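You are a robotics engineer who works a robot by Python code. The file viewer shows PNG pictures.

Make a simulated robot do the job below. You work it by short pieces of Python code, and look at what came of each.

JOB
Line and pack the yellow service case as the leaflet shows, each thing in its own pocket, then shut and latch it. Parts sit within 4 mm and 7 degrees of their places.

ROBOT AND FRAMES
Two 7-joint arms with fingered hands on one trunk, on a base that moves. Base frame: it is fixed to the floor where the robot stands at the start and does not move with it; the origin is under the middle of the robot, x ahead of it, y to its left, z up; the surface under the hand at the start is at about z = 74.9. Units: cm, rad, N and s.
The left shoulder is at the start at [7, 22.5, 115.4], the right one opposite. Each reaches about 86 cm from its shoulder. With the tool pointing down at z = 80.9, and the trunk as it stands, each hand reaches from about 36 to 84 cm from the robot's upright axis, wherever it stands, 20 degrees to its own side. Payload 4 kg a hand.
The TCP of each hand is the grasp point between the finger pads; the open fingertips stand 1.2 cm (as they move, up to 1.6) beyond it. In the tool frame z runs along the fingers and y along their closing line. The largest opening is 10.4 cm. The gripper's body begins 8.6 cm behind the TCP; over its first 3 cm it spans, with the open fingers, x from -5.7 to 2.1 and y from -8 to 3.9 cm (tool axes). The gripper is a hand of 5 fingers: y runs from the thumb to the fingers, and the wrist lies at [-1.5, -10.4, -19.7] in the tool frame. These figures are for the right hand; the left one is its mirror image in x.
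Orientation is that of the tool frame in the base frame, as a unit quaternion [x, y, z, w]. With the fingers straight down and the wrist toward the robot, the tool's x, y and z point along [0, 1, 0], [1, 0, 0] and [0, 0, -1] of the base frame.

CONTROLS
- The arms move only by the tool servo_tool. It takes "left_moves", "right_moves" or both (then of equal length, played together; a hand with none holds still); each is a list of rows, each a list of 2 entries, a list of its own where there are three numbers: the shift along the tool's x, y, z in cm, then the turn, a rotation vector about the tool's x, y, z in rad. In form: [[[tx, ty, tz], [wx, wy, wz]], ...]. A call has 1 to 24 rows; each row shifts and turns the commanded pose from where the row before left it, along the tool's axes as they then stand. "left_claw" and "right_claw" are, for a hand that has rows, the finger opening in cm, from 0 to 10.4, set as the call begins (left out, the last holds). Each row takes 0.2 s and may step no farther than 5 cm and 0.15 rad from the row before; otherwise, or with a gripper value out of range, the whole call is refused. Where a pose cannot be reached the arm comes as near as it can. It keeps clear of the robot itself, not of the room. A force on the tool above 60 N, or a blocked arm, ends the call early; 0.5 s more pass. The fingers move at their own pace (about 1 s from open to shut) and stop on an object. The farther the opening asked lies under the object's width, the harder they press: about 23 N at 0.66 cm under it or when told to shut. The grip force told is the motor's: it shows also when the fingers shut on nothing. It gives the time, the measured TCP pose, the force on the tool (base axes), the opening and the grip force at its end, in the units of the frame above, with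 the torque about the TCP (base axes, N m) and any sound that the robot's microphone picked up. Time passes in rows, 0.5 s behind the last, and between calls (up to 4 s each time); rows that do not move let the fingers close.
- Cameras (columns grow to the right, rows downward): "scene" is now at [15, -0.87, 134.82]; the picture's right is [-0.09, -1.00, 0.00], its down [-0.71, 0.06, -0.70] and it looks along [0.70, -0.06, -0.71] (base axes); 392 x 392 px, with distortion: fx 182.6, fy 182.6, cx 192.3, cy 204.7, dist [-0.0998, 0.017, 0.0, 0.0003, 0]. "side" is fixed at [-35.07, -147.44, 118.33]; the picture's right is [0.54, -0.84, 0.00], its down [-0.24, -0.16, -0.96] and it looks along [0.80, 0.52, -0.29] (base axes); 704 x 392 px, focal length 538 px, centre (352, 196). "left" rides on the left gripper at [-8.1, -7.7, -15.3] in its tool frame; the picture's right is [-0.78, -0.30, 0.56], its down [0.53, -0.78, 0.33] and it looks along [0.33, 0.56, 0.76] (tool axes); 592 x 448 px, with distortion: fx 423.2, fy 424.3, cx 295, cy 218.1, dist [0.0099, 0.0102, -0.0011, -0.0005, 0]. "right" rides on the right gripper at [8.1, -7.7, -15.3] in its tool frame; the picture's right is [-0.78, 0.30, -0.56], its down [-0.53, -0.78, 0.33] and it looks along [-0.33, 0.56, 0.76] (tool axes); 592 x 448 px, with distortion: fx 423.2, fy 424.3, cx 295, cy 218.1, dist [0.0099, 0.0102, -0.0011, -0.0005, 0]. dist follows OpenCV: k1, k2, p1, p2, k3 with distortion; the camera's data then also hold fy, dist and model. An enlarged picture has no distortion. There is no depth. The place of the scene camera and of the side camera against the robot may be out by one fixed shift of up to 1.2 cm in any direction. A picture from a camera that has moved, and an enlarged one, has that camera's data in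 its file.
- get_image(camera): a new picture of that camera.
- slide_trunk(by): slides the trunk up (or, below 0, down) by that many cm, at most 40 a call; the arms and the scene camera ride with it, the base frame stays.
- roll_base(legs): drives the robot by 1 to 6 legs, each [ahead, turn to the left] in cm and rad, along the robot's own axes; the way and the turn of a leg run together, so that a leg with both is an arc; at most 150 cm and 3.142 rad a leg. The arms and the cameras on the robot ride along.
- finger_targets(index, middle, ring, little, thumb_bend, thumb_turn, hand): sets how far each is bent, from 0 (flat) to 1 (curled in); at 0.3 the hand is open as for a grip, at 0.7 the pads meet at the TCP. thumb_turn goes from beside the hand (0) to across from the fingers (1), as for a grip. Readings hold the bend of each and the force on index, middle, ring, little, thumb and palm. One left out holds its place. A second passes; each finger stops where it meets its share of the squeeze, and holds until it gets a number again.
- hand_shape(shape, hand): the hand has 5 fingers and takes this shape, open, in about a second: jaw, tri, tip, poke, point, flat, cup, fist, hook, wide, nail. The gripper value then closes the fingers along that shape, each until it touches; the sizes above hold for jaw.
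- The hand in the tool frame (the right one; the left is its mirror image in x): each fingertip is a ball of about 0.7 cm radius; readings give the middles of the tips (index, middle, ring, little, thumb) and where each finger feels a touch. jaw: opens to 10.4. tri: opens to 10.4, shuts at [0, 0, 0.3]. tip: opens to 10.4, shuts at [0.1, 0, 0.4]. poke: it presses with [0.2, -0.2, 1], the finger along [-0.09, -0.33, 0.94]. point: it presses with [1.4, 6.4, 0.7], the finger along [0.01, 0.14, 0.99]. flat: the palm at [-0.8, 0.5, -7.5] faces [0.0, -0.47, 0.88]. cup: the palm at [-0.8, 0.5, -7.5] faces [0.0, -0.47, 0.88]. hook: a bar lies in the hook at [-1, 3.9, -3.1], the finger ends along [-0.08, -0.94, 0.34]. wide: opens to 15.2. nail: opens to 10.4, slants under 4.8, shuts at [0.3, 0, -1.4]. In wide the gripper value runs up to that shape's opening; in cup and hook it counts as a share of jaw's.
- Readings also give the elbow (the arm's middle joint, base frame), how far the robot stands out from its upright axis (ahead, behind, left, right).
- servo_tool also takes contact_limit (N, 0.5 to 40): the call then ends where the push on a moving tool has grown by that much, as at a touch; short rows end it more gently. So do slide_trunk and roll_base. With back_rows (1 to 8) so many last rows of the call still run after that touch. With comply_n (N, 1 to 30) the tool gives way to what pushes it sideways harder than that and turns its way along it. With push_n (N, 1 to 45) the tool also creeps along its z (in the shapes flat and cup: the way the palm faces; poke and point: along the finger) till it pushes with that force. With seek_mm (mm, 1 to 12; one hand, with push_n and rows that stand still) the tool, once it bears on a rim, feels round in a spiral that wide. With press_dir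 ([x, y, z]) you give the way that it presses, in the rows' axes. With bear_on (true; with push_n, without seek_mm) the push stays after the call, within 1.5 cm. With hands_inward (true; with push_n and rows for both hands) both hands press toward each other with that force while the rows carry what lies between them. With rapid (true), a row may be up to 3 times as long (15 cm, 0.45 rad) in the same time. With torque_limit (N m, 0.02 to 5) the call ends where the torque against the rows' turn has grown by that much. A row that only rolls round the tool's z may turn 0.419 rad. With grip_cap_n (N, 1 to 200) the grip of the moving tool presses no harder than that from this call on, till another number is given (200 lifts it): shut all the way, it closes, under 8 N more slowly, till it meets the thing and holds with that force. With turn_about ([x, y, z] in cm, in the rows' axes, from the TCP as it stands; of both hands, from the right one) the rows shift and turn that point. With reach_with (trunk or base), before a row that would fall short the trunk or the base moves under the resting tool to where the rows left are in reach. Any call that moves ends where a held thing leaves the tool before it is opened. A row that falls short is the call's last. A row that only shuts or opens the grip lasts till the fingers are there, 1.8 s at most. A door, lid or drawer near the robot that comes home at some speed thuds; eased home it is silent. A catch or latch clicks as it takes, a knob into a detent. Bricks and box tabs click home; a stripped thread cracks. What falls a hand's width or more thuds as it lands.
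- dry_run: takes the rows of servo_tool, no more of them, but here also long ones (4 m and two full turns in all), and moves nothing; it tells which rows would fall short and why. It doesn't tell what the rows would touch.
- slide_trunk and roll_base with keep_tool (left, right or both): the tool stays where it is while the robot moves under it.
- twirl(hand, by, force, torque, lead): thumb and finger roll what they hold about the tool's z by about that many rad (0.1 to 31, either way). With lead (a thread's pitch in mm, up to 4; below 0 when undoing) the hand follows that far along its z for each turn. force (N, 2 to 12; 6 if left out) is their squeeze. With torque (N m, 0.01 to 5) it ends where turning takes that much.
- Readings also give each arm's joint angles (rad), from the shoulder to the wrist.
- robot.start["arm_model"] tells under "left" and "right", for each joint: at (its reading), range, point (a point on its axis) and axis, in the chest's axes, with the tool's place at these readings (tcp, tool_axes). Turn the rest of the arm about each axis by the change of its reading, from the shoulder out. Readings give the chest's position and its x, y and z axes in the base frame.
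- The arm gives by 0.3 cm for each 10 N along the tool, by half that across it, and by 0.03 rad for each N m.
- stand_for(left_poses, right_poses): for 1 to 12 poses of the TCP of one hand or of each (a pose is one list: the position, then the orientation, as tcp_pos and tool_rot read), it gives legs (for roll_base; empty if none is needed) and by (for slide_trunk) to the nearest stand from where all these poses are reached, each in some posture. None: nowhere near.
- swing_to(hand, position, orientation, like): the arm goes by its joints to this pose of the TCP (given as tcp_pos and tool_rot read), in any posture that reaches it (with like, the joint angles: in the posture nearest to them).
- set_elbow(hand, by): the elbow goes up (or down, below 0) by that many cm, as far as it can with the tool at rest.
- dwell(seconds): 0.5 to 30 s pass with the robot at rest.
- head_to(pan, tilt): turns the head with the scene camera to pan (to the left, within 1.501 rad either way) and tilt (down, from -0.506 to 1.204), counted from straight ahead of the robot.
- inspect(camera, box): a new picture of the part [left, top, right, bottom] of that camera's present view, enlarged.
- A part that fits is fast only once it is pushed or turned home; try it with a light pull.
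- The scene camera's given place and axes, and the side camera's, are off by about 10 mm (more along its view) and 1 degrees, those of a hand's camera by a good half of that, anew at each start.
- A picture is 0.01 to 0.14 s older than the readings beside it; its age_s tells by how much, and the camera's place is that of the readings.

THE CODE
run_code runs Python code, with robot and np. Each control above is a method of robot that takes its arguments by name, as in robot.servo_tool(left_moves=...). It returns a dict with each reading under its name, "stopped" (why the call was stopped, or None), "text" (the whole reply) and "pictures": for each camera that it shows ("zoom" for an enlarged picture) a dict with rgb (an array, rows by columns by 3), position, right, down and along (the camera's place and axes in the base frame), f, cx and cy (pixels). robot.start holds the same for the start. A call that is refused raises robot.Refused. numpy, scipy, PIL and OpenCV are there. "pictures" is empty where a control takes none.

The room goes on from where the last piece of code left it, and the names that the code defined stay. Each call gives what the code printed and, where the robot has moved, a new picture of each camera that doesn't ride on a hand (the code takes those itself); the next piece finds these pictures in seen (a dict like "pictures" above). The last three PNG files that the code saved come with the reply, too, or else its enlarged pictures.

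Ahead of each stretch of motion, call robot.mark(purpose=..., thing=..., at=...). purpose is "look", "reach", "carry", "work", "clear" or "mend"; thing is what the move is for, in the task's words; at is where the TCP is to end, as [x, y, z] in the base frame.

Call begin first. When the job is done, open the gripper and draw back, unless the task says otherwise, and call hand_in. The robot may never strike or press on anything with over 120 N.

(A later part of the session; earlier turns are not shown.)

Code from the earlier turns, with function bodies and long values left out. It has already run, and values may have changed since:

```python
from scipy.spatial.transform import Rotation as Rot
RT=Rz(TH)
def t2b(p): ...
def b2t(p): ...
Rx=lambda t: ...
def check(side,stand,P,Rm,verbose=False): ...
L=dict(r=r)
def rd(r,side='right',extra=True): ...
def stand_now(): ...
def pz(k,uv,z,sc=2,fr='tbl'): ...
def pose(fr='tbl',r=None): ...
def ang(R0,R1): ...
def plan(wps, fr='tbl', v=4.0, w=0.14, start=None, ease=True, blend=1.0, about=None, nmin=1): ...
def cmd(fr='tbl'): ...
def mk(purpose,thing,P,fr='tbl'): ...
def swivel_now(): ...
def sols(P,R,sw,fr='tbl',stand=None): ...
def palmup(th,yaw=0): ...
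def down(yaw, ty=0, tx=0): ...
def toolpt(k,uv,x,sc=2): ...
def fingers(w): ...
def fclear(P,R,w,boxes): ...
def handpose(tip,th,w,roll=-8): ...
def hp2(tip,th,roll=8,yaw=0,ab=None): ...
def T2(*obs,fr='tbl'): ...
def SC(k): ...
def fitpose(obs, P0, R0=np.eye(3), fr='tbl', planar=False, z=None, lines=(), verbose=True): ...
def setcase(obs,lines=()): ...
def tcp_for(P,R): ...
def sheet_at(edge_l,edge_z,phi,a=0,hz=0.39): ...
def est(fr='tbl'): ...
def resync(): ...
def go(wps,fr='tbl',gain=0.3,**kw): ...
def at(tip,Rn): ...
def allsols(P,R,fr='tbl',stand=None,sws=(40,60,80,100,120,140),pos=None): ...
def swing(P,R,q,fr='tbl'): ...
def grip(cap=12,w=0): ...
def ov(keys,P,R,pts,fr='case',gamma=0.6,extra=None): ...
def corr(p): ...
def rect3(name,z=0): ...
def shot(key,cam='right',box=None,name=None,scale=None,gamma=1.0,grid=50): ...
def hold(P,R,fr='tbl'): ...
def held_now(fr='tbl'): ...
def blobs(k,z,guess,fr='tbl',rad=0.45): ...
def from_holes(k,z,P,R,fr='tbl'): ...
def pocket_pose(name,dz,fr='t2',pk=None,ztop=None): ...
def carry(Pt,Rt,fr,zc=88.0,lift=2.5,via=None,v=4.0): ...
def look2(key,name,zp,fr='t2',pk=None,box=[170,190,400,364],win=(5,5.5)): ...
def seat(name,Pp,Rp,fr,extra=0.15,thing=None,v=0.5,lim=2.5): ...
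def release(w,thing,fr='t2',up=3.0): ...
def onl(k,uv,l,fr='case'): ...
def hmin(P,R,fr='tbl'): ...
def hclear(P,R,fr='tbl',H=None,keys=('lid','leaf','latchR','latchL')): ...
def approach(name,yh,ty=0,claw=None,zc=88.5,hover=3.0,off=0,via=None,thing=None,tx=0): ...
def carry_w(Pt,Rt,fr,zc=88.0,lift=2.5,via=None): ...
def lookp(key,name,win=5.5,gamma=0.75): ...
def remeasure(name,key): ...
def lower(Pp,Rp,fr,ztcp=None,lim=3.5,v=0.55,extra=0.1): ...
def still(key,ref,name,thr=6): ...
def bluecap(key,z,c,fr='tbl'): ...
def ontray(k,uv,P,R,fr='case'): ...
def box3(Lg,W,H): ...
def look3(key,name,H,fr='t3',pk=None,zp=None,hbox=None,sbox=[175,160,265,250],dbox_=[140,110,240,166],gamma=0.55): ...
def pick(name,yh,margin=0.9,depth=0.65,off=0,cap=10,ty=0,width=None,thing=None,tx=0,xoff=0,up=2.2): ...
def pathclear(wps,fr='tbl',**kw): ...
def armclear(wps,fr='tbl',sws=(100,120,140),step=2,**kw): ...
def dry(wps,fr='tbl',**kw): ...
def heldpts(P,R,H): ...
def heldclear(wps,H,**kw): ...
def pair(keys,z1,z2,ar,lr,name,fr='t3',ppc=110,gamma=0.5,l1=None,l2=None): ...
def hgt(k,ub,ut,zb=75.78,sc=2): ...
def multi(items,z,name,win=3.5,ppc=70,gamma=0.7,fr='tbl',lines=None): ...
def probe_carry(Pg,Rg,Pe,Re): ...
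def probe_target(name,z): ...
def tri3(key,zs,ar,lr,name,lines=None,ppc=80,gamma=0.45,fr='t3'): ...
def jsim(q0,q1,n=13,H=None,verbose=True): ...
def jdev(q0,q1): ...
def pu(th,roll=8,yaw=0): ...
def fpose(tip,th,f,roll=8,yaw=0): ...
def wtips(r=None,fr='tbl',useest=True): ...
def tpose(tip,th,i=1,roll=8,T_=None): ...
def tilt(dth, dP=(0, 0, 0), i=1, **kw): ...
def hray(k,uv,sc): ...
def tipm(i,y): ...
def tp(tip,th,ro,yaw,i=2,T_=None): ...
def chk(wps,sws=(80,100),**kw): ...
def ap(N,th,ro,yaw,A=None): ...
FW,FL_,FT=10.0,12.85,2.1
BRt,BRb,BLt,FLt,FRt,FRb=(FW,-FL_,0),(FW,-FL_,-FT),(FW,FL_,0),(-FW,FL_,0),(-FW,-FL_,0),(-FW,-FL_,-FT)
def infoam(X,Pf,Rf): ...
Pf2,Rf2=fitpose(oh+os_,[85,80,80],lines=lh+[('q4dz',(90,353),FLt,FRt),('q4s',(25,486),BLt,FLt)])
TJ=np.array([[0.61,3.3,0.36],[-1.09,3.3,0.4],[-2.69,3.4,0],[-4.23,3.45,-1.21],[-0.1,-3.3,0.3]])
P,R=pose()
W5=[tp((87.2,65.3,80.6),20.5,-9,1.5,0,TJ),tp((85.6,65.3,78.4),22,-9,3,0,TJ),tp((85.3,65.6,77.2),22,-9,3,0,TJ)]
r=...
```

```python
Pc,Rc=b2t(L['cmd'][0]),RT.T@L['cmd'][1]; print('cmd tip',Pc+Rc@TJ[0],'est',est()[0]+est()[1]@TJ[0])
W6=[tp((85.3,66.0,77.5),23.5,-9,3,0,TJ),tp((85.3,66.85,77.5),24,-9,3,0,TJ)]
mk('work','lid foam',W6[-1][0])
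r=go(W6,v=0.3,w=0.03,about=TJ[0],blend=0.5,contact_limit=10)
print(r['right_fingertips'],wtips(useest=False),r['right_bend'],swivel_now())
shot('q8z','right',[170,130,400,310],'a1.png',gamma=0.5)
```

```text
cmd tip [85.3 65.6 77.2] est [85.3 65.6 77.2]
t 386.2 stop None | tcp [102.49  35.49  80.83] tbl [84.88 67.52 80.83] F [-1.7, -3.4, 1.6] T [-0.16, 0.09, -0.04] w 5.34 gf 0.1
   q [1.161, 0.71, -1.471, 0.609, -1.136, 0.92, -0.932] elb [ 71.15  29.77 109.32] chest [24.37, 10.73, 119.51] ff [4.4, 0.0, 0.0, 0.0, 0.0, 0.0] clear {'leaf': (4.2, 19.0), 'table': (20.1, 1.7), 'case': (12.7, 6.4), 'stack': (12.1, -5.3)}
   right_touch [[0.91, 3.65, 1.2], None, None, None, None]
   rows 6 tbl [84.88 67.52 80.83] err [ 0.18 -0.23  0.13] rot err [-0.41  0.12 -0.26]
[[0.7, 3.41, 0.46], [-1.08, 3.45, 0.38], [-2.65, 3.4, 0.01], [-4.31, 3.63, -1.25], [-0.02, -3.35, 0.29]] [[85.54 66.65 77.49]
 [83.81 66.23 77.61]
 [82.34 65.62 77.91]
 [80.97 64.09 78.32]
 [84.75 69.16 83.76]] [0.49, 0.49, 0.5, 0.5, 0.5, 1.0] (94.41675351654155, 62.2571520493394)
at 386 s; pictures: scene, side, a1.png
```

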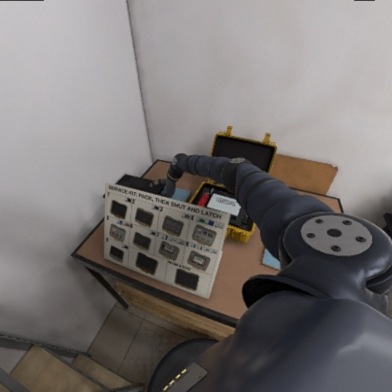

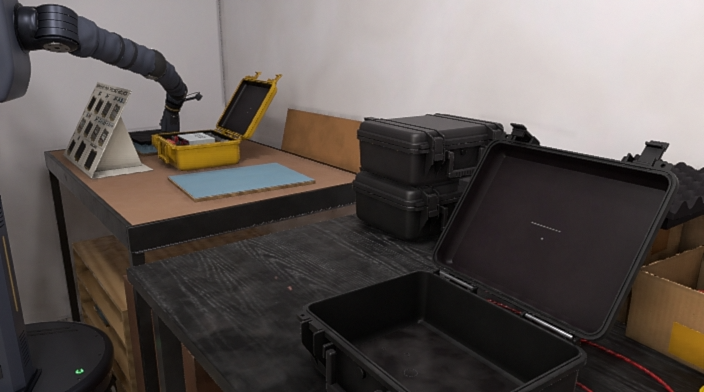

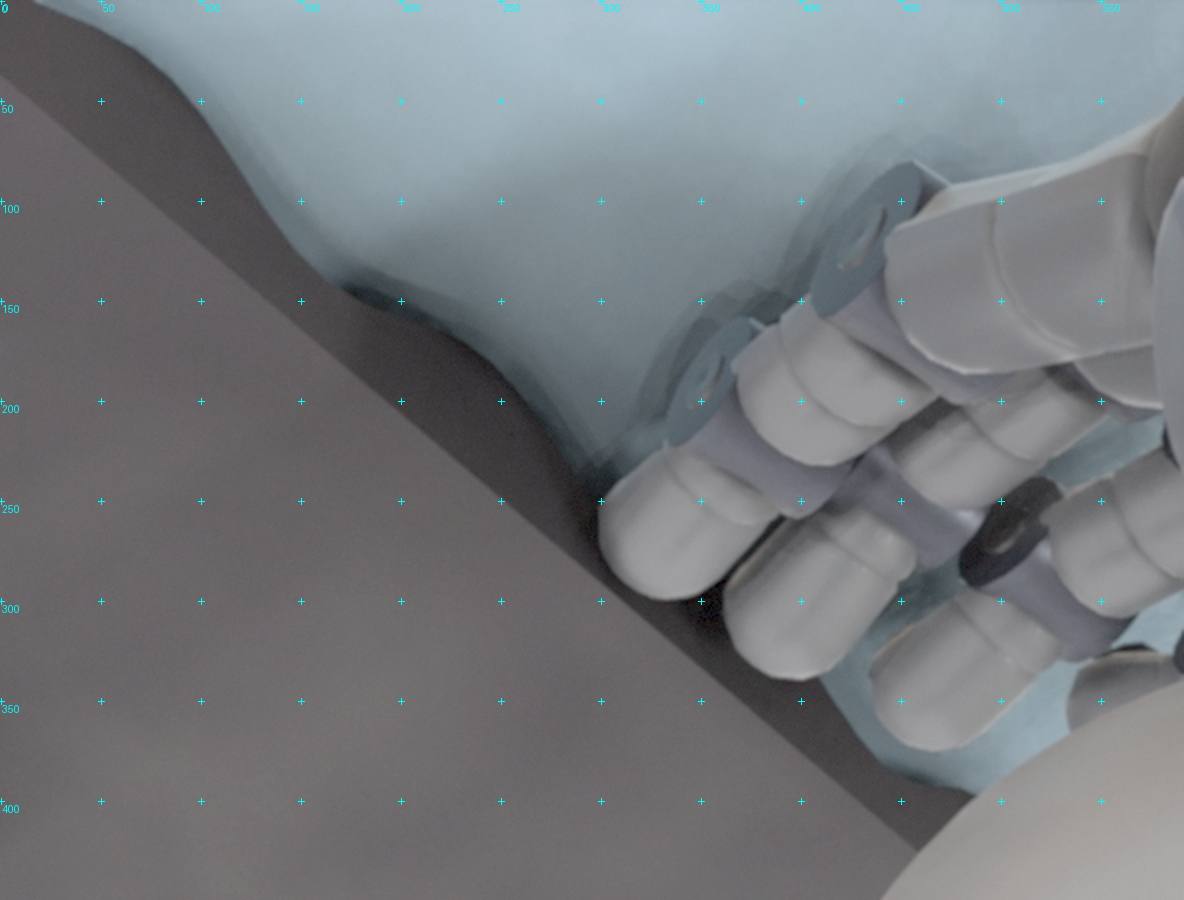

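```python
C1=np.array(L['r']['right_touch'][0]); P,R=est(); N1=P+R@C1
W7=[ap(N1+[0,0.15,1.5],22.5,-9,3,C1),ap(N1+[0,0.35,3.5],20,-9,3,C1)]
mk('work','lid foam',W7[-1][0])
r=go(W7,v=0.6,w=0.03,about=C1,blend=0.5,contact_limit=10)
print(r['right_fingertips'],r['right_bend'])
if r['right_finger forces'][0]>2:
    mk('reach','lid foam',est()[0])
    r=rd(robot.finger_targets(middle=0.25,ring=0.23,little=0.2,hand='right')); print(r['right_fingertips'],r['right_bend'])
print(wtips(useest=False))
shot('q9z','right',[170,130,400,310],'a1.png',gamma=0.5); shot('q9dz','side',[125,118,195,157],'a3.png',gamma=0.55); shot('q9s','scene',[115,155,205,215],'a2.png',gamma=0.6); shot('q9','right')
```

```text
t 388.2 stop None | tcp [102.48  35.17  84.24] tbl [84.98 67.21 84.24] F [-2.5, -6.0, 0.6] T [-0.28, 0.15, -0.05] w 5.16 gf 0.0
   q [1.182, 0.813, -1.461, 0.777, -1.145, 0.881, -0.873] elb [ 72.58  27.41 110.79] chest [24.36, 10.58, 119.55] ff [7.9, 0.0, 0.1, 0.0, 0.1, 0.0] clear {'leaf': (6.3, 18.3), 'table': (22.6, 4.8), 'case': (14.7, 6.9), 'stack': (14.6, -3.2)}
   right_touch [[0.99, 3.41, 1.19], None, None, None, None]
   rows 7 tbl [84.98 67.21 84.24] err [ 0.26 -0.62  0.03] rot err [-0.95  0.18 -0.39]
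[[0.6, 3.23, 0.43], [-1.11, 3.4, 0.39], [-2.65, 3.4, 0.01], [-4.31, 3.63, -1.25], [-0.02, -3.35, 0.29]] [0.51, 0.5, 0.5, 0.5, 0.5, 1.0]
t 389.4 stop None | tcp [102.48  35.18  84.24] tbl [84.98 67.22 84.24] F [-3.9, -8.2, 0.8] T [-0.27, 0.15, -0.03] w 5.16 gf 4.0
   q [1.182, 0.813, -1.461, 0.777, -1.145, 0.883, -0.873] elb [ 72.58  27.41 110.79] chest [24.37, 10.58, 119.55] ff [8.1, 0.0, 0.1, 0.1, 0.1, 0.0] clear {'leaf': (6.3, 18.3), 'table': (22.6, 4.8), 'case': (14.7, 6.9), 'stack': (14.6, -3.2)}
   right_touch [[0.98, 3.46, 1.13], None, None, None, None]
[[0.6, 3.23, 0.43], [-1.07, 6.67, 0.27], [-2.76, 6.62, -0.33], [-4.48, 6.19, -2.2], [-0.02, -3.35, 0.29]] [0.51, 0.25, 0.26, 0.23, 0.49, 1.0]
[[85.51 66.58 81.03]
 [83.95 64.89 77.98]
 [82.41 64.03 78.34]
 [81.1  62.14 79.51]
 [84.86 68.68 87.27]]
at 389 s; pictures: scene, side, a1.png, a3.png, a2.png
```

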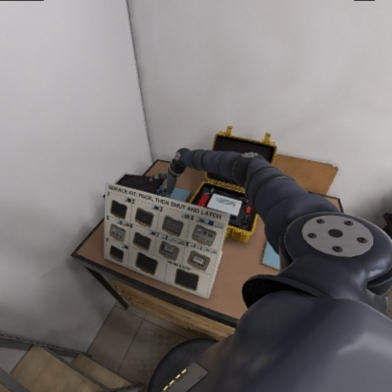

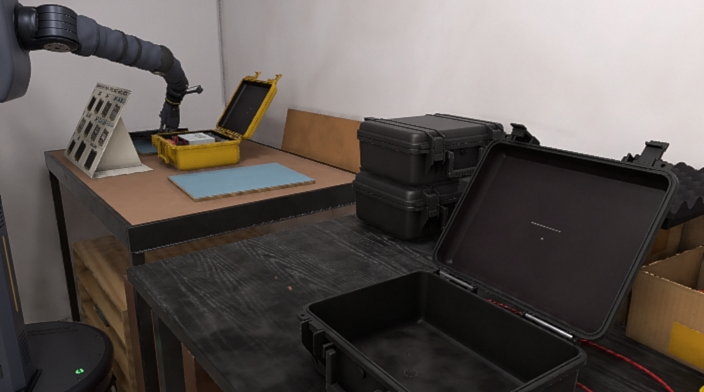

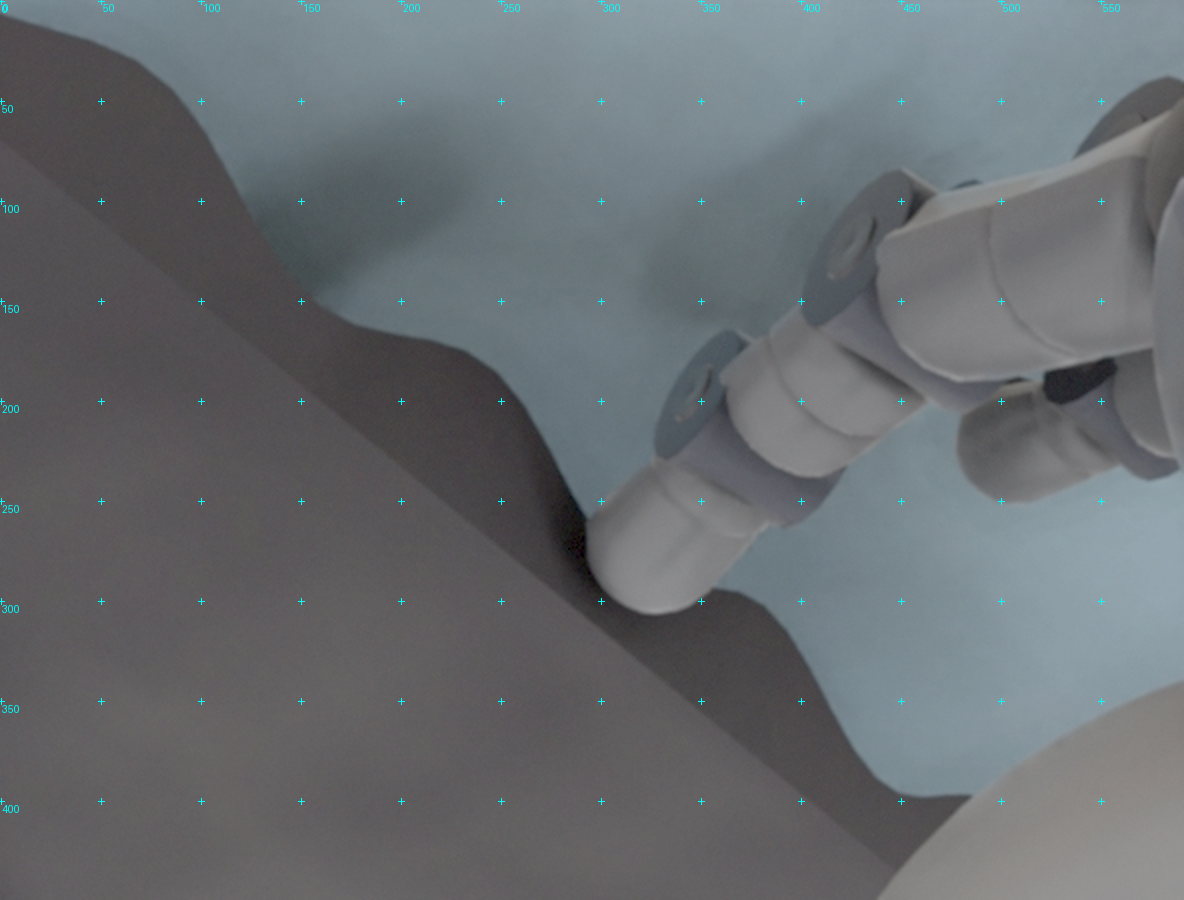

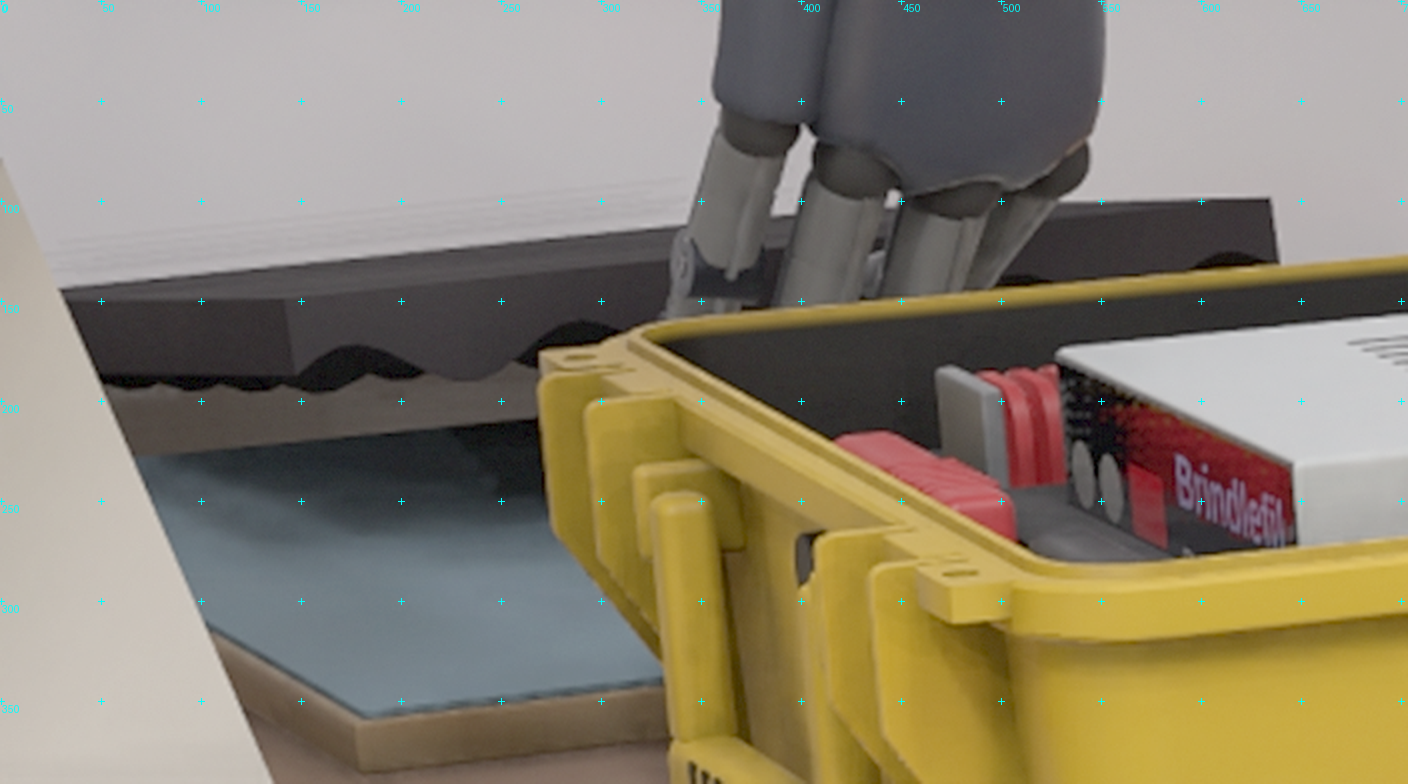

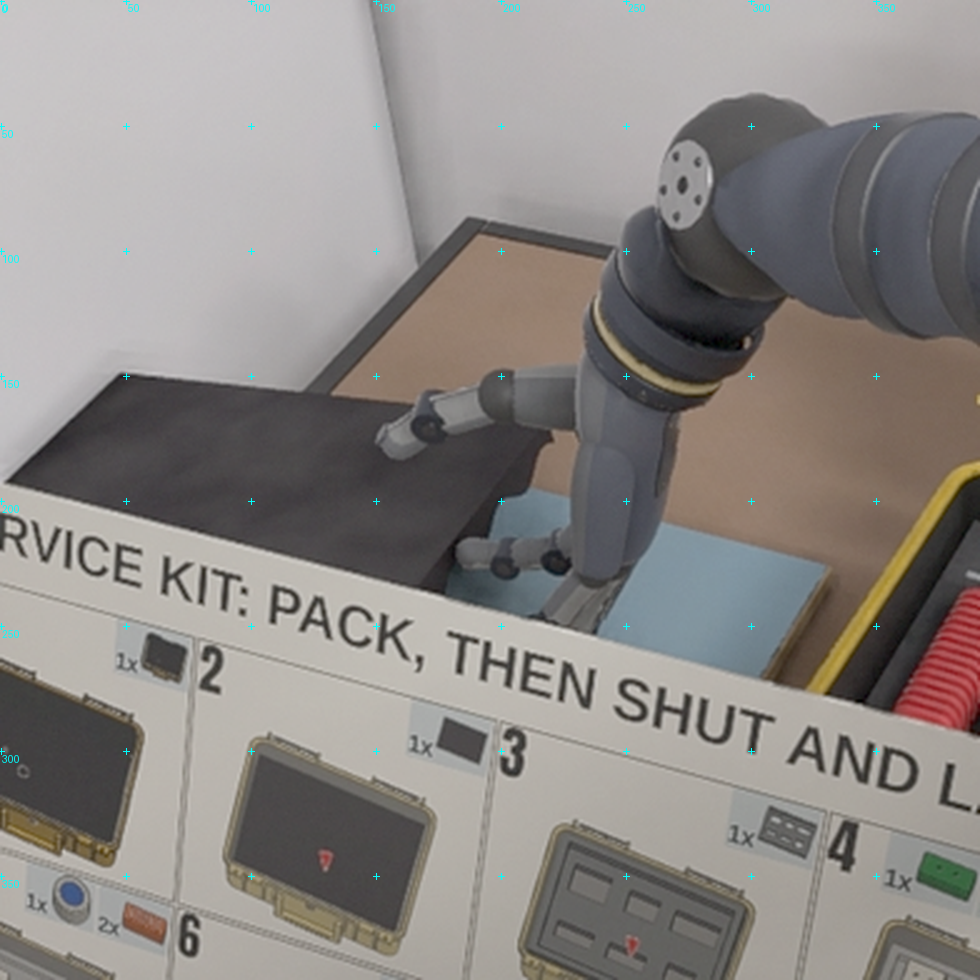

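```python
T_=np.array(L['r']['right_fingertips'])
C1=np.array([0.98,3.44,1.17]); C2=C1+[-0.8,0,0]; P,R=est(); N1=P+R@C1; print(N1, np.degrees(Rot.from_matrix(R@pu(20,-9,3).T).as_rotvec()), b2t(L['cmd'][0])+RT.T@L['cmd'][1]@C1)
def gp(th,ro,yaw,dl,dz):
    R=pu(th,ro,yaw); lead=max(0,(R@(C2-C1))[1]); return N1+[0,dl-lead,dz]-R@C1,R
W8=[gp(18.5,0,1.5,-0.05,0.25),gp(16,12,-1,-0.05,0.55),gp(14,24,-3,-0.05,0.8)]
chk(W8,v=0.6,w=0.08,about=C1,blend=0.5)
print(np.round(W8[-1][0]+T_@W8[-1][1].T,2))
if dry(W8,v=0.6,w=0.08,about=C1,blend=0.5):
    mk('reach','lid foam',W8[-1][0])
    r=go(W8,v=0.6,w=0.08,about=C1,blend=0.5,grip_cap_n=60)
    print(r['right_fingertips'],wtips(useest=False),r['right_bend'],swivel_now())
shot('q10z','right',[170,130,400,310],'a1.png',gamma=0.5); shot('q10dz','side',[125,118,195,157],'a3.png',gamma=0.55); shot('q10s','scene',[115,155,205,215],'a2.png',gamma=0.6); shot('q10','right');
```

```text
[85.75 67.24 80.56] [-0.95  0.18 -0.39] [85.5  67.92 80.53]
[82.42 64.02 78.34] d 60.8 rim 6.4 {80: (4.5, 0.97, -0.84), 100: (7.0, 0.85, -0.9)}
[82.34 64.15 78.32] d 60.1 rim 6.4 {80: (4.7, 0.93, -0.76), 100: (7.4, 0.8, -0.82)}
[82.19 64.41 78.29] d 58.9 rim 6.4 {80: (5.1, 0.86, -0.61), 100: (8.0, 0.7, -0.66)}
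[82.06 64.68 78.27] d 57.7 rim 6.5 {80: (5.5, 0.81, -0.45), 100: (8.4, 0.63, -0.47)}
[81.94 64.94 78.26] d 56.6 rim 6.5 {80: (5.7, 0.77, -0.28), 100: (8.6, 0.58, -0.26)}
[81.84 65.21 78.25] d 55.7 rim 6.5 {80: (5.8, 0.74, -0.1), 100: (8.7, 0.55, -0.03)}
[81.77 65.48 78.24] d 54.9 rim 6.5 {80: (5.6, 0.73, 0.08), 100: (8.7, 0.54, 0.21)}
[81.72 65.75 78.24] d 54.2 rim 6.7 {80: (5.3, 0.74, 0.26), 100: (8.1, 0.56, 0.43)}
[81.69 66.02 78.23] d 53.7 rim 6.9 {80: (4.9, 0.76, 0.43), 100: (7.3, 0.59, 0.64)}
[81.69 66.29 78.23] d 53.3 rim 7.1 {80: (4.4, 0.79, 0.58), 100: (6.4, 0.64, 0.82)}
[81.7  66.43 78.23] d 53.2 rim 7.3 {80: (4.1, 0.81, 0.66), 100: (5.9, 0.66, 0.9)}
[[85.08 66.42 81.69]
 [83.47 66.19 78.22]
 [81.7  66.43 78.23]
 [79.32 65.67 78.9 ]
 [84.55 68.16 88.04]]
10 every row is in reach

t 391.9 stop None | tcp [101.81  35.56  84.97] tbl [84.22 67.36 84.97] F [-2.3, -3.7, 1.2] T [-0.13, 0.08, -0.03] w 4.98 gf 2.2
   q [1.246, 0.887, -1.716, 1.316, -2.375, 0.644, 0.942] elb [ 73.77  25.15 112.37] chest [24.3, 10.74, 119.58] ff [4.6, 0.0, 0.0, 0.0, 0.0, 0.1] clear {'leaf': (5.6, 9.5), 'table': (20.6, 4.7), 'case': (12.7, 7.4), 'stack': (12.6, -3.3)}
   right_touch [[0.31, 3.15, 1.14], None, None, None, None]
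   rows 10 tbl [84.22 67.36 84.97] err [-0.17  0.27  0.11] rot err [ 0.59 -0.17 -0.03]
[[0.69, 2.97, 0.42], [-1.02, 6.8, 0.25], [-2.71, 6.89, -0.32], [-4.57, 6.44, -2.38], [-0.02, -3.35, 0.29]] [[84.99 66.73 82.06]
 [83.36 66.45 78.2 ]
 [81.59 66.69 78.07]
 [79.   65.83 78.77]
 [84.36 68.39 88.17]] [0.52, 0.25, 0.23, 0.2, 0.58, 0.99] (101.77639223225526, 53.10075041999747)
at 392 s; pictures: scene, side, a1.png, a3.png, a2.png
```

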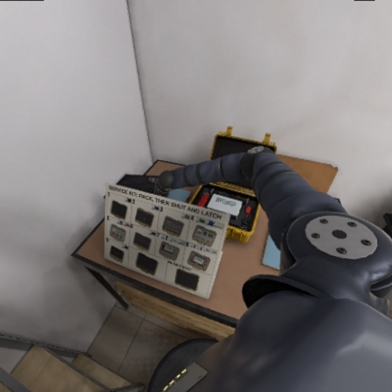

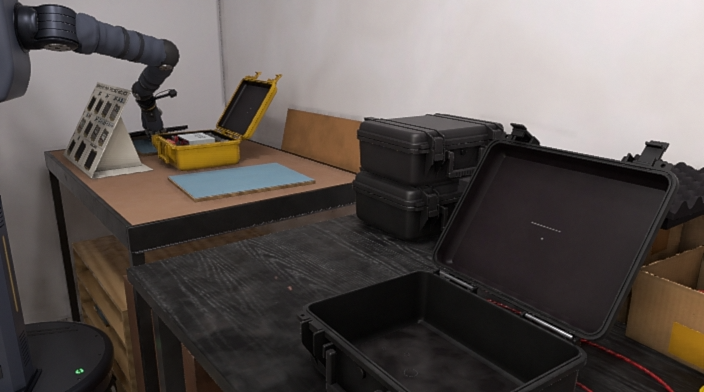

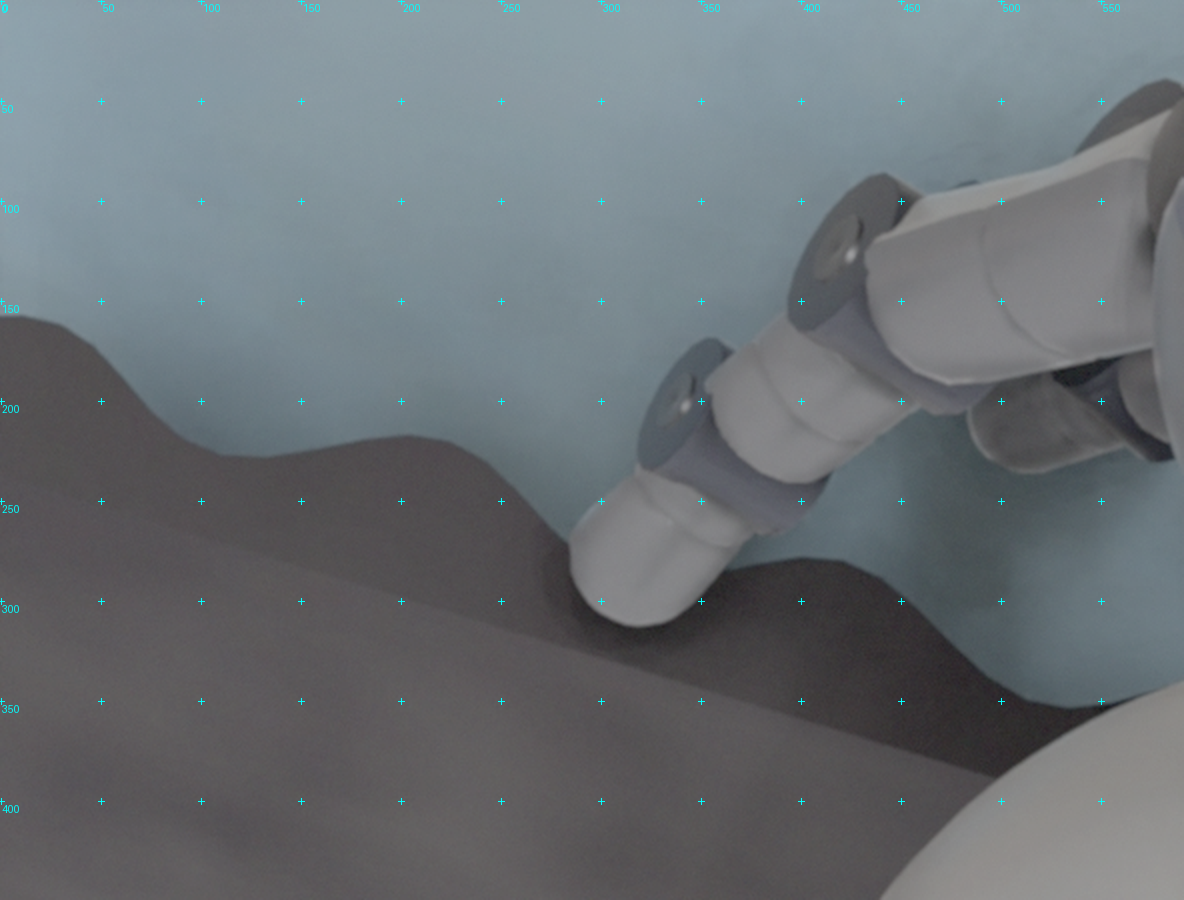

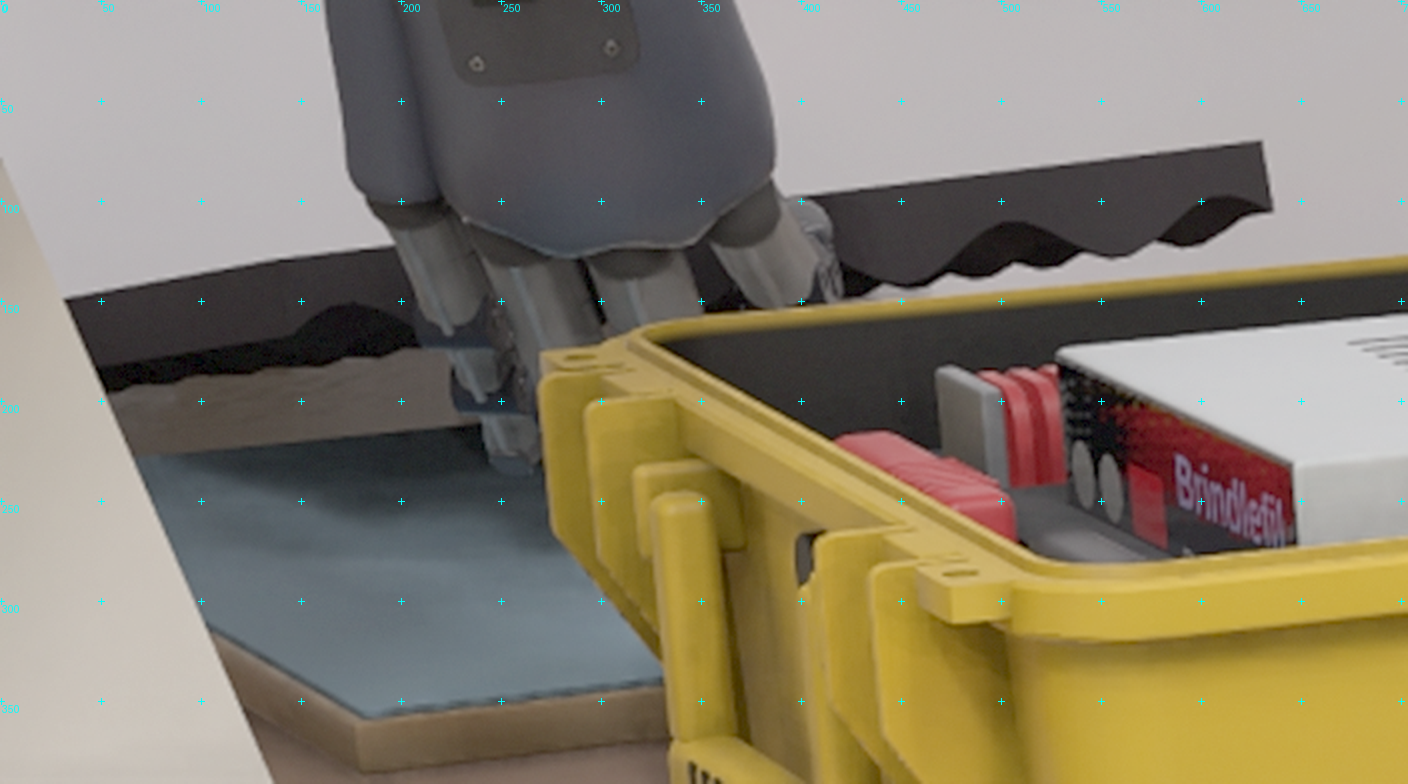

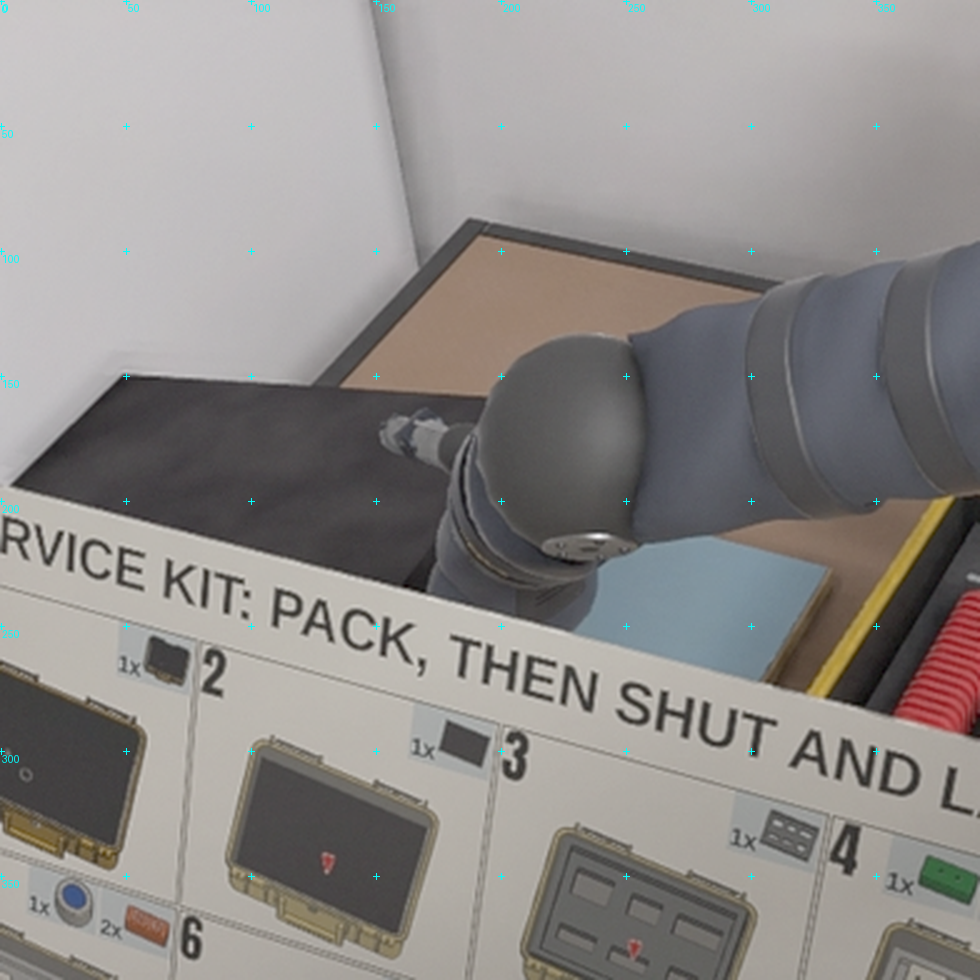

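```python
P,R=est(); mk('reach','lid foam',P+[0,0,-1.2])
r=go([(P+[0,0.1,-1.2],R)],claw=5.2,pre=4,v=0.35,still=1,grip_cap_n=60)
print(r['right_fingertips'],wtips(useest=False),r['right_bend'],swivel_now())
shot('q11z','right',[170,130,400,310],'a1.png',gamma=0.5); shot('q11dz','side',[125,118,195,157],'a3.png',gamma=0.55); shot('q11s','scene',[115,155,205,215],'a2.png',gamma=0.6); shot('q11','right');
```

```text
t 394.2 stop None | tcp [101.73  35.94  83.73] tbl [84.02 67.69 83.73] F [0.0, -0.5, 0.1] T [0.0, -0.02, -0.02] w 5.23 gf 0.1
   q [1.218, 0.866, -1.707, 1.283, -2.402, 0.616, 0.958] elb [ 73.18  25.71 111.43] chest [24.34, 10.79, 119.58] ff [0.0, 0.0, 0.1, 0.1, 0.1, 0.1] clear {'leaf': (5.3, 10.1), 'table': (19.3, 3.6), 'case': (11.6, 7.3), 'stack': (11.3, -4.4)}
   rows 10 tbl [84.02 67.69 83.73] err [-0.37  0.5   0.07] rot err [ 1.25 -0.1   0.24]
[[0.6, 3.35, 0.35], [-1.11, 3.41, 0.5], [-2.69, 3.43, 0.01], [-4.23, 3.53, -1.18], [-0.04, -3.34, 0.34]] [[84.68 66.99 80.45]
 [83.22 67.86 80.2 ]
 [81.58 68.13 80.14]
 [79.67 67.75 80.14]
 [84.17 68.74 86.92]] [0.5, 0.5, 0.5, 0.5, 0.5, 1.0] (101.77412532546222, 53.68624449644767)
at 394 s; pictures: scene, side, a1.png, a3.png, a2.png
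```

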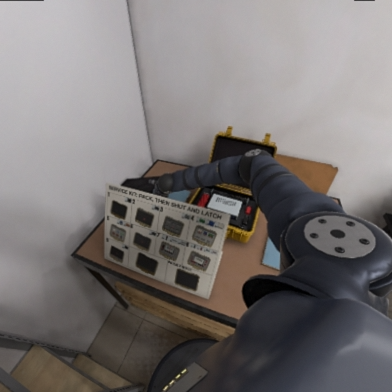

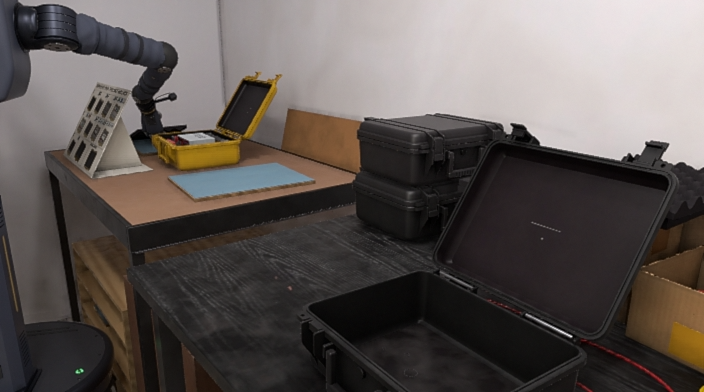

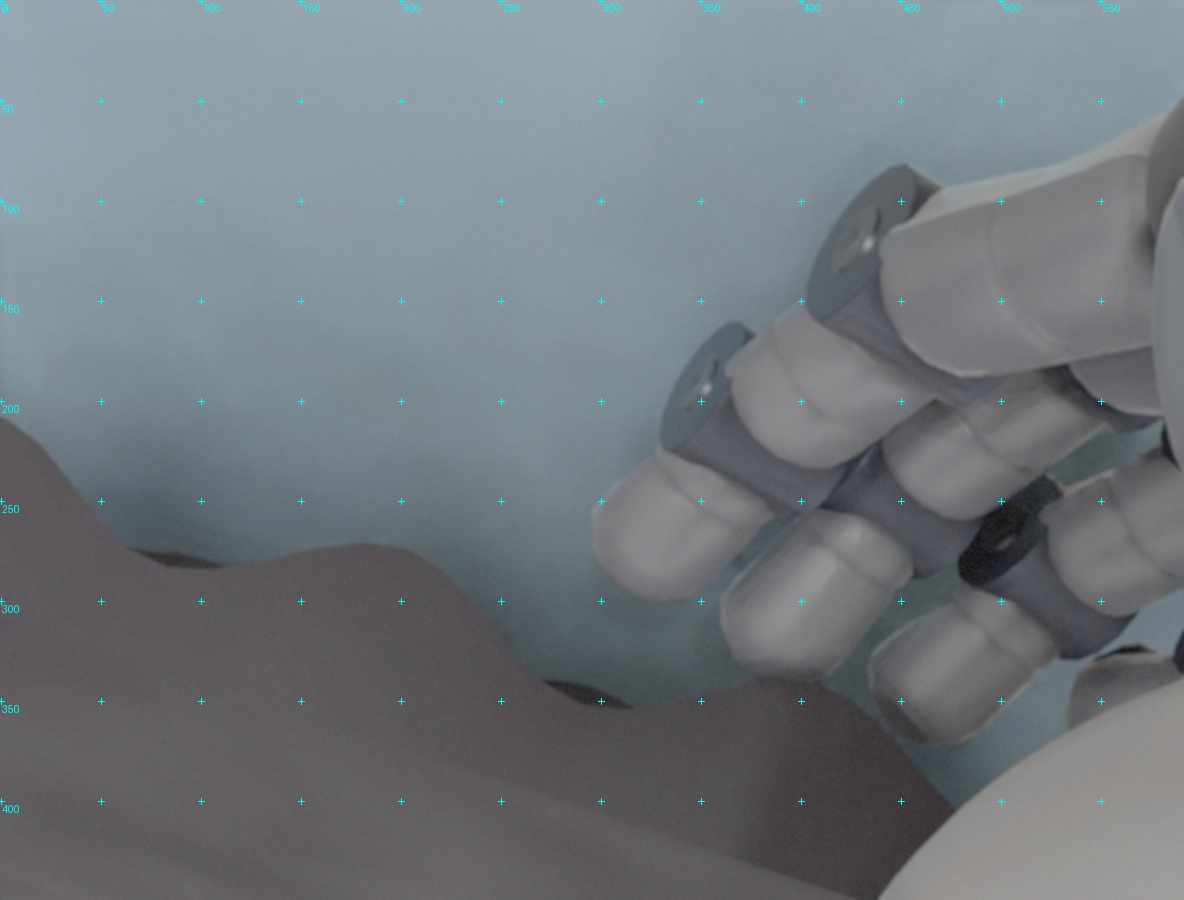

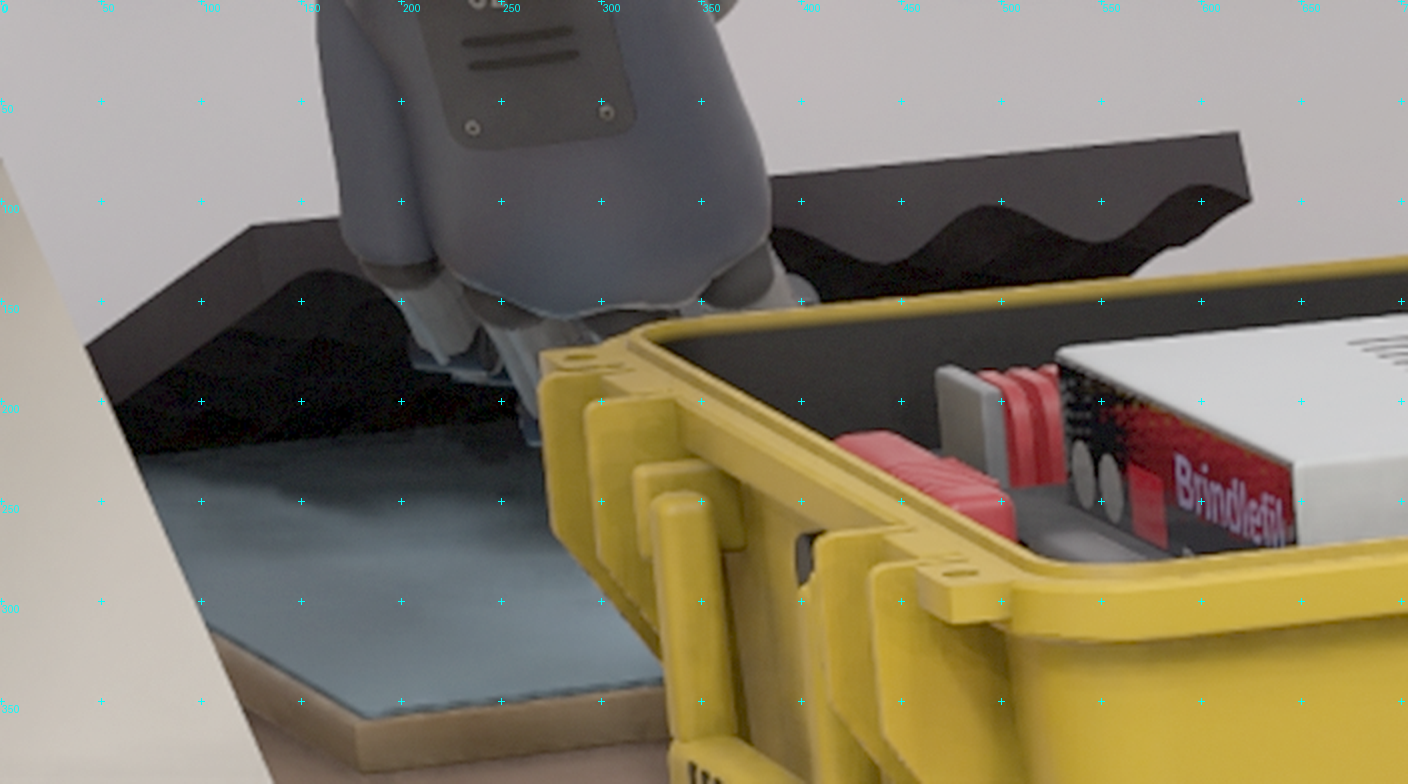

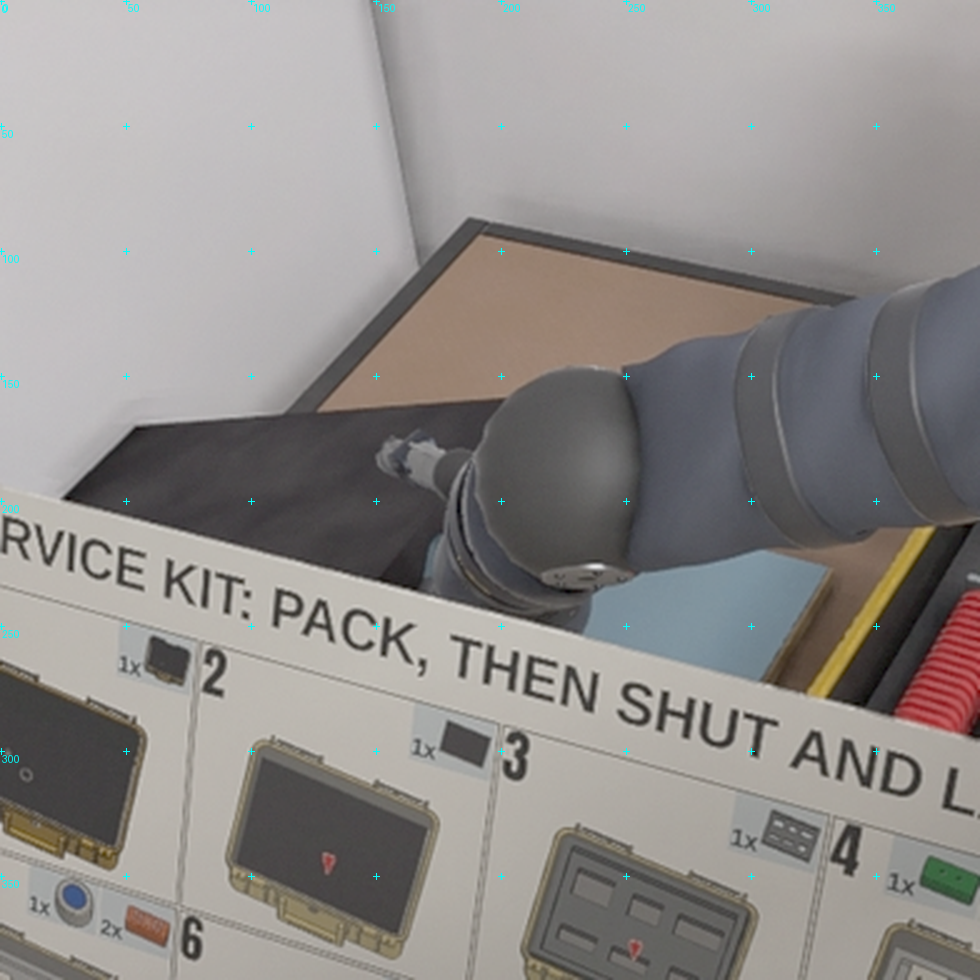

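```python
P,R=pose(); L['est']=(t2b(P),RT@R)
ob=[('q11dz',(252,226),FRt),('q11dz',(1238,132),BRt),('q11s',(135,428),BLt)]
ln=[('q11dz',(88,345),FRt,FLt),('q11s',(63,497),BLt,FLt),('q11s',(500,399),BLt,BRt),('q11s',(383,578),FRt,BRt)]
Pf,Rf=fitpose(ob,[85,80,78],Rx(-0.3),lines=ln)
print('tips rel E',infoam(wtips(),Pf,Rf)); print('corners',np.round(Pf+np.array([BRt,BLt,FLt,FRt,BRb,FRb,(FW,FL_,-FT),(-FW,FL_,-FT)])@Rf.T,2))
shot('q11','right',None,'a1.png',gamma=0.5); shot('q11y','right',[250,220,420,348],'a2.png',gamma=0.4);
```

```text
fit [84.7  80.66 78.59] rot [-18.59  -0.3    1.74] res [-1.32  1.2   2.19 -0.35 -0.87  0.97 -0.98  1.12  1.3   0.68]
tips rel E [[-0.45 -0.68 -0.5 ]
 [-1.88  0.26 -0.44]
 [-3.5   0.58 -0.4 ]
 [-5.43  0.27 -0.5 ]
 [-0.9  -1.08  6.2 ]]
corners [[95.07 68.79 82.69]
 [94.33 93.14 74.5 ]
 [74.34 92.52 74.49]
 [75.08 68.18 82.69]
 [95.09 68.12 80.7 ]
 [75.1  67.51 80.7 ]
 [94.35 92.47 72.51]
 [74.36 91.85 72.5 ]]
at 394 s; pictures: a1.png, a2.png
```

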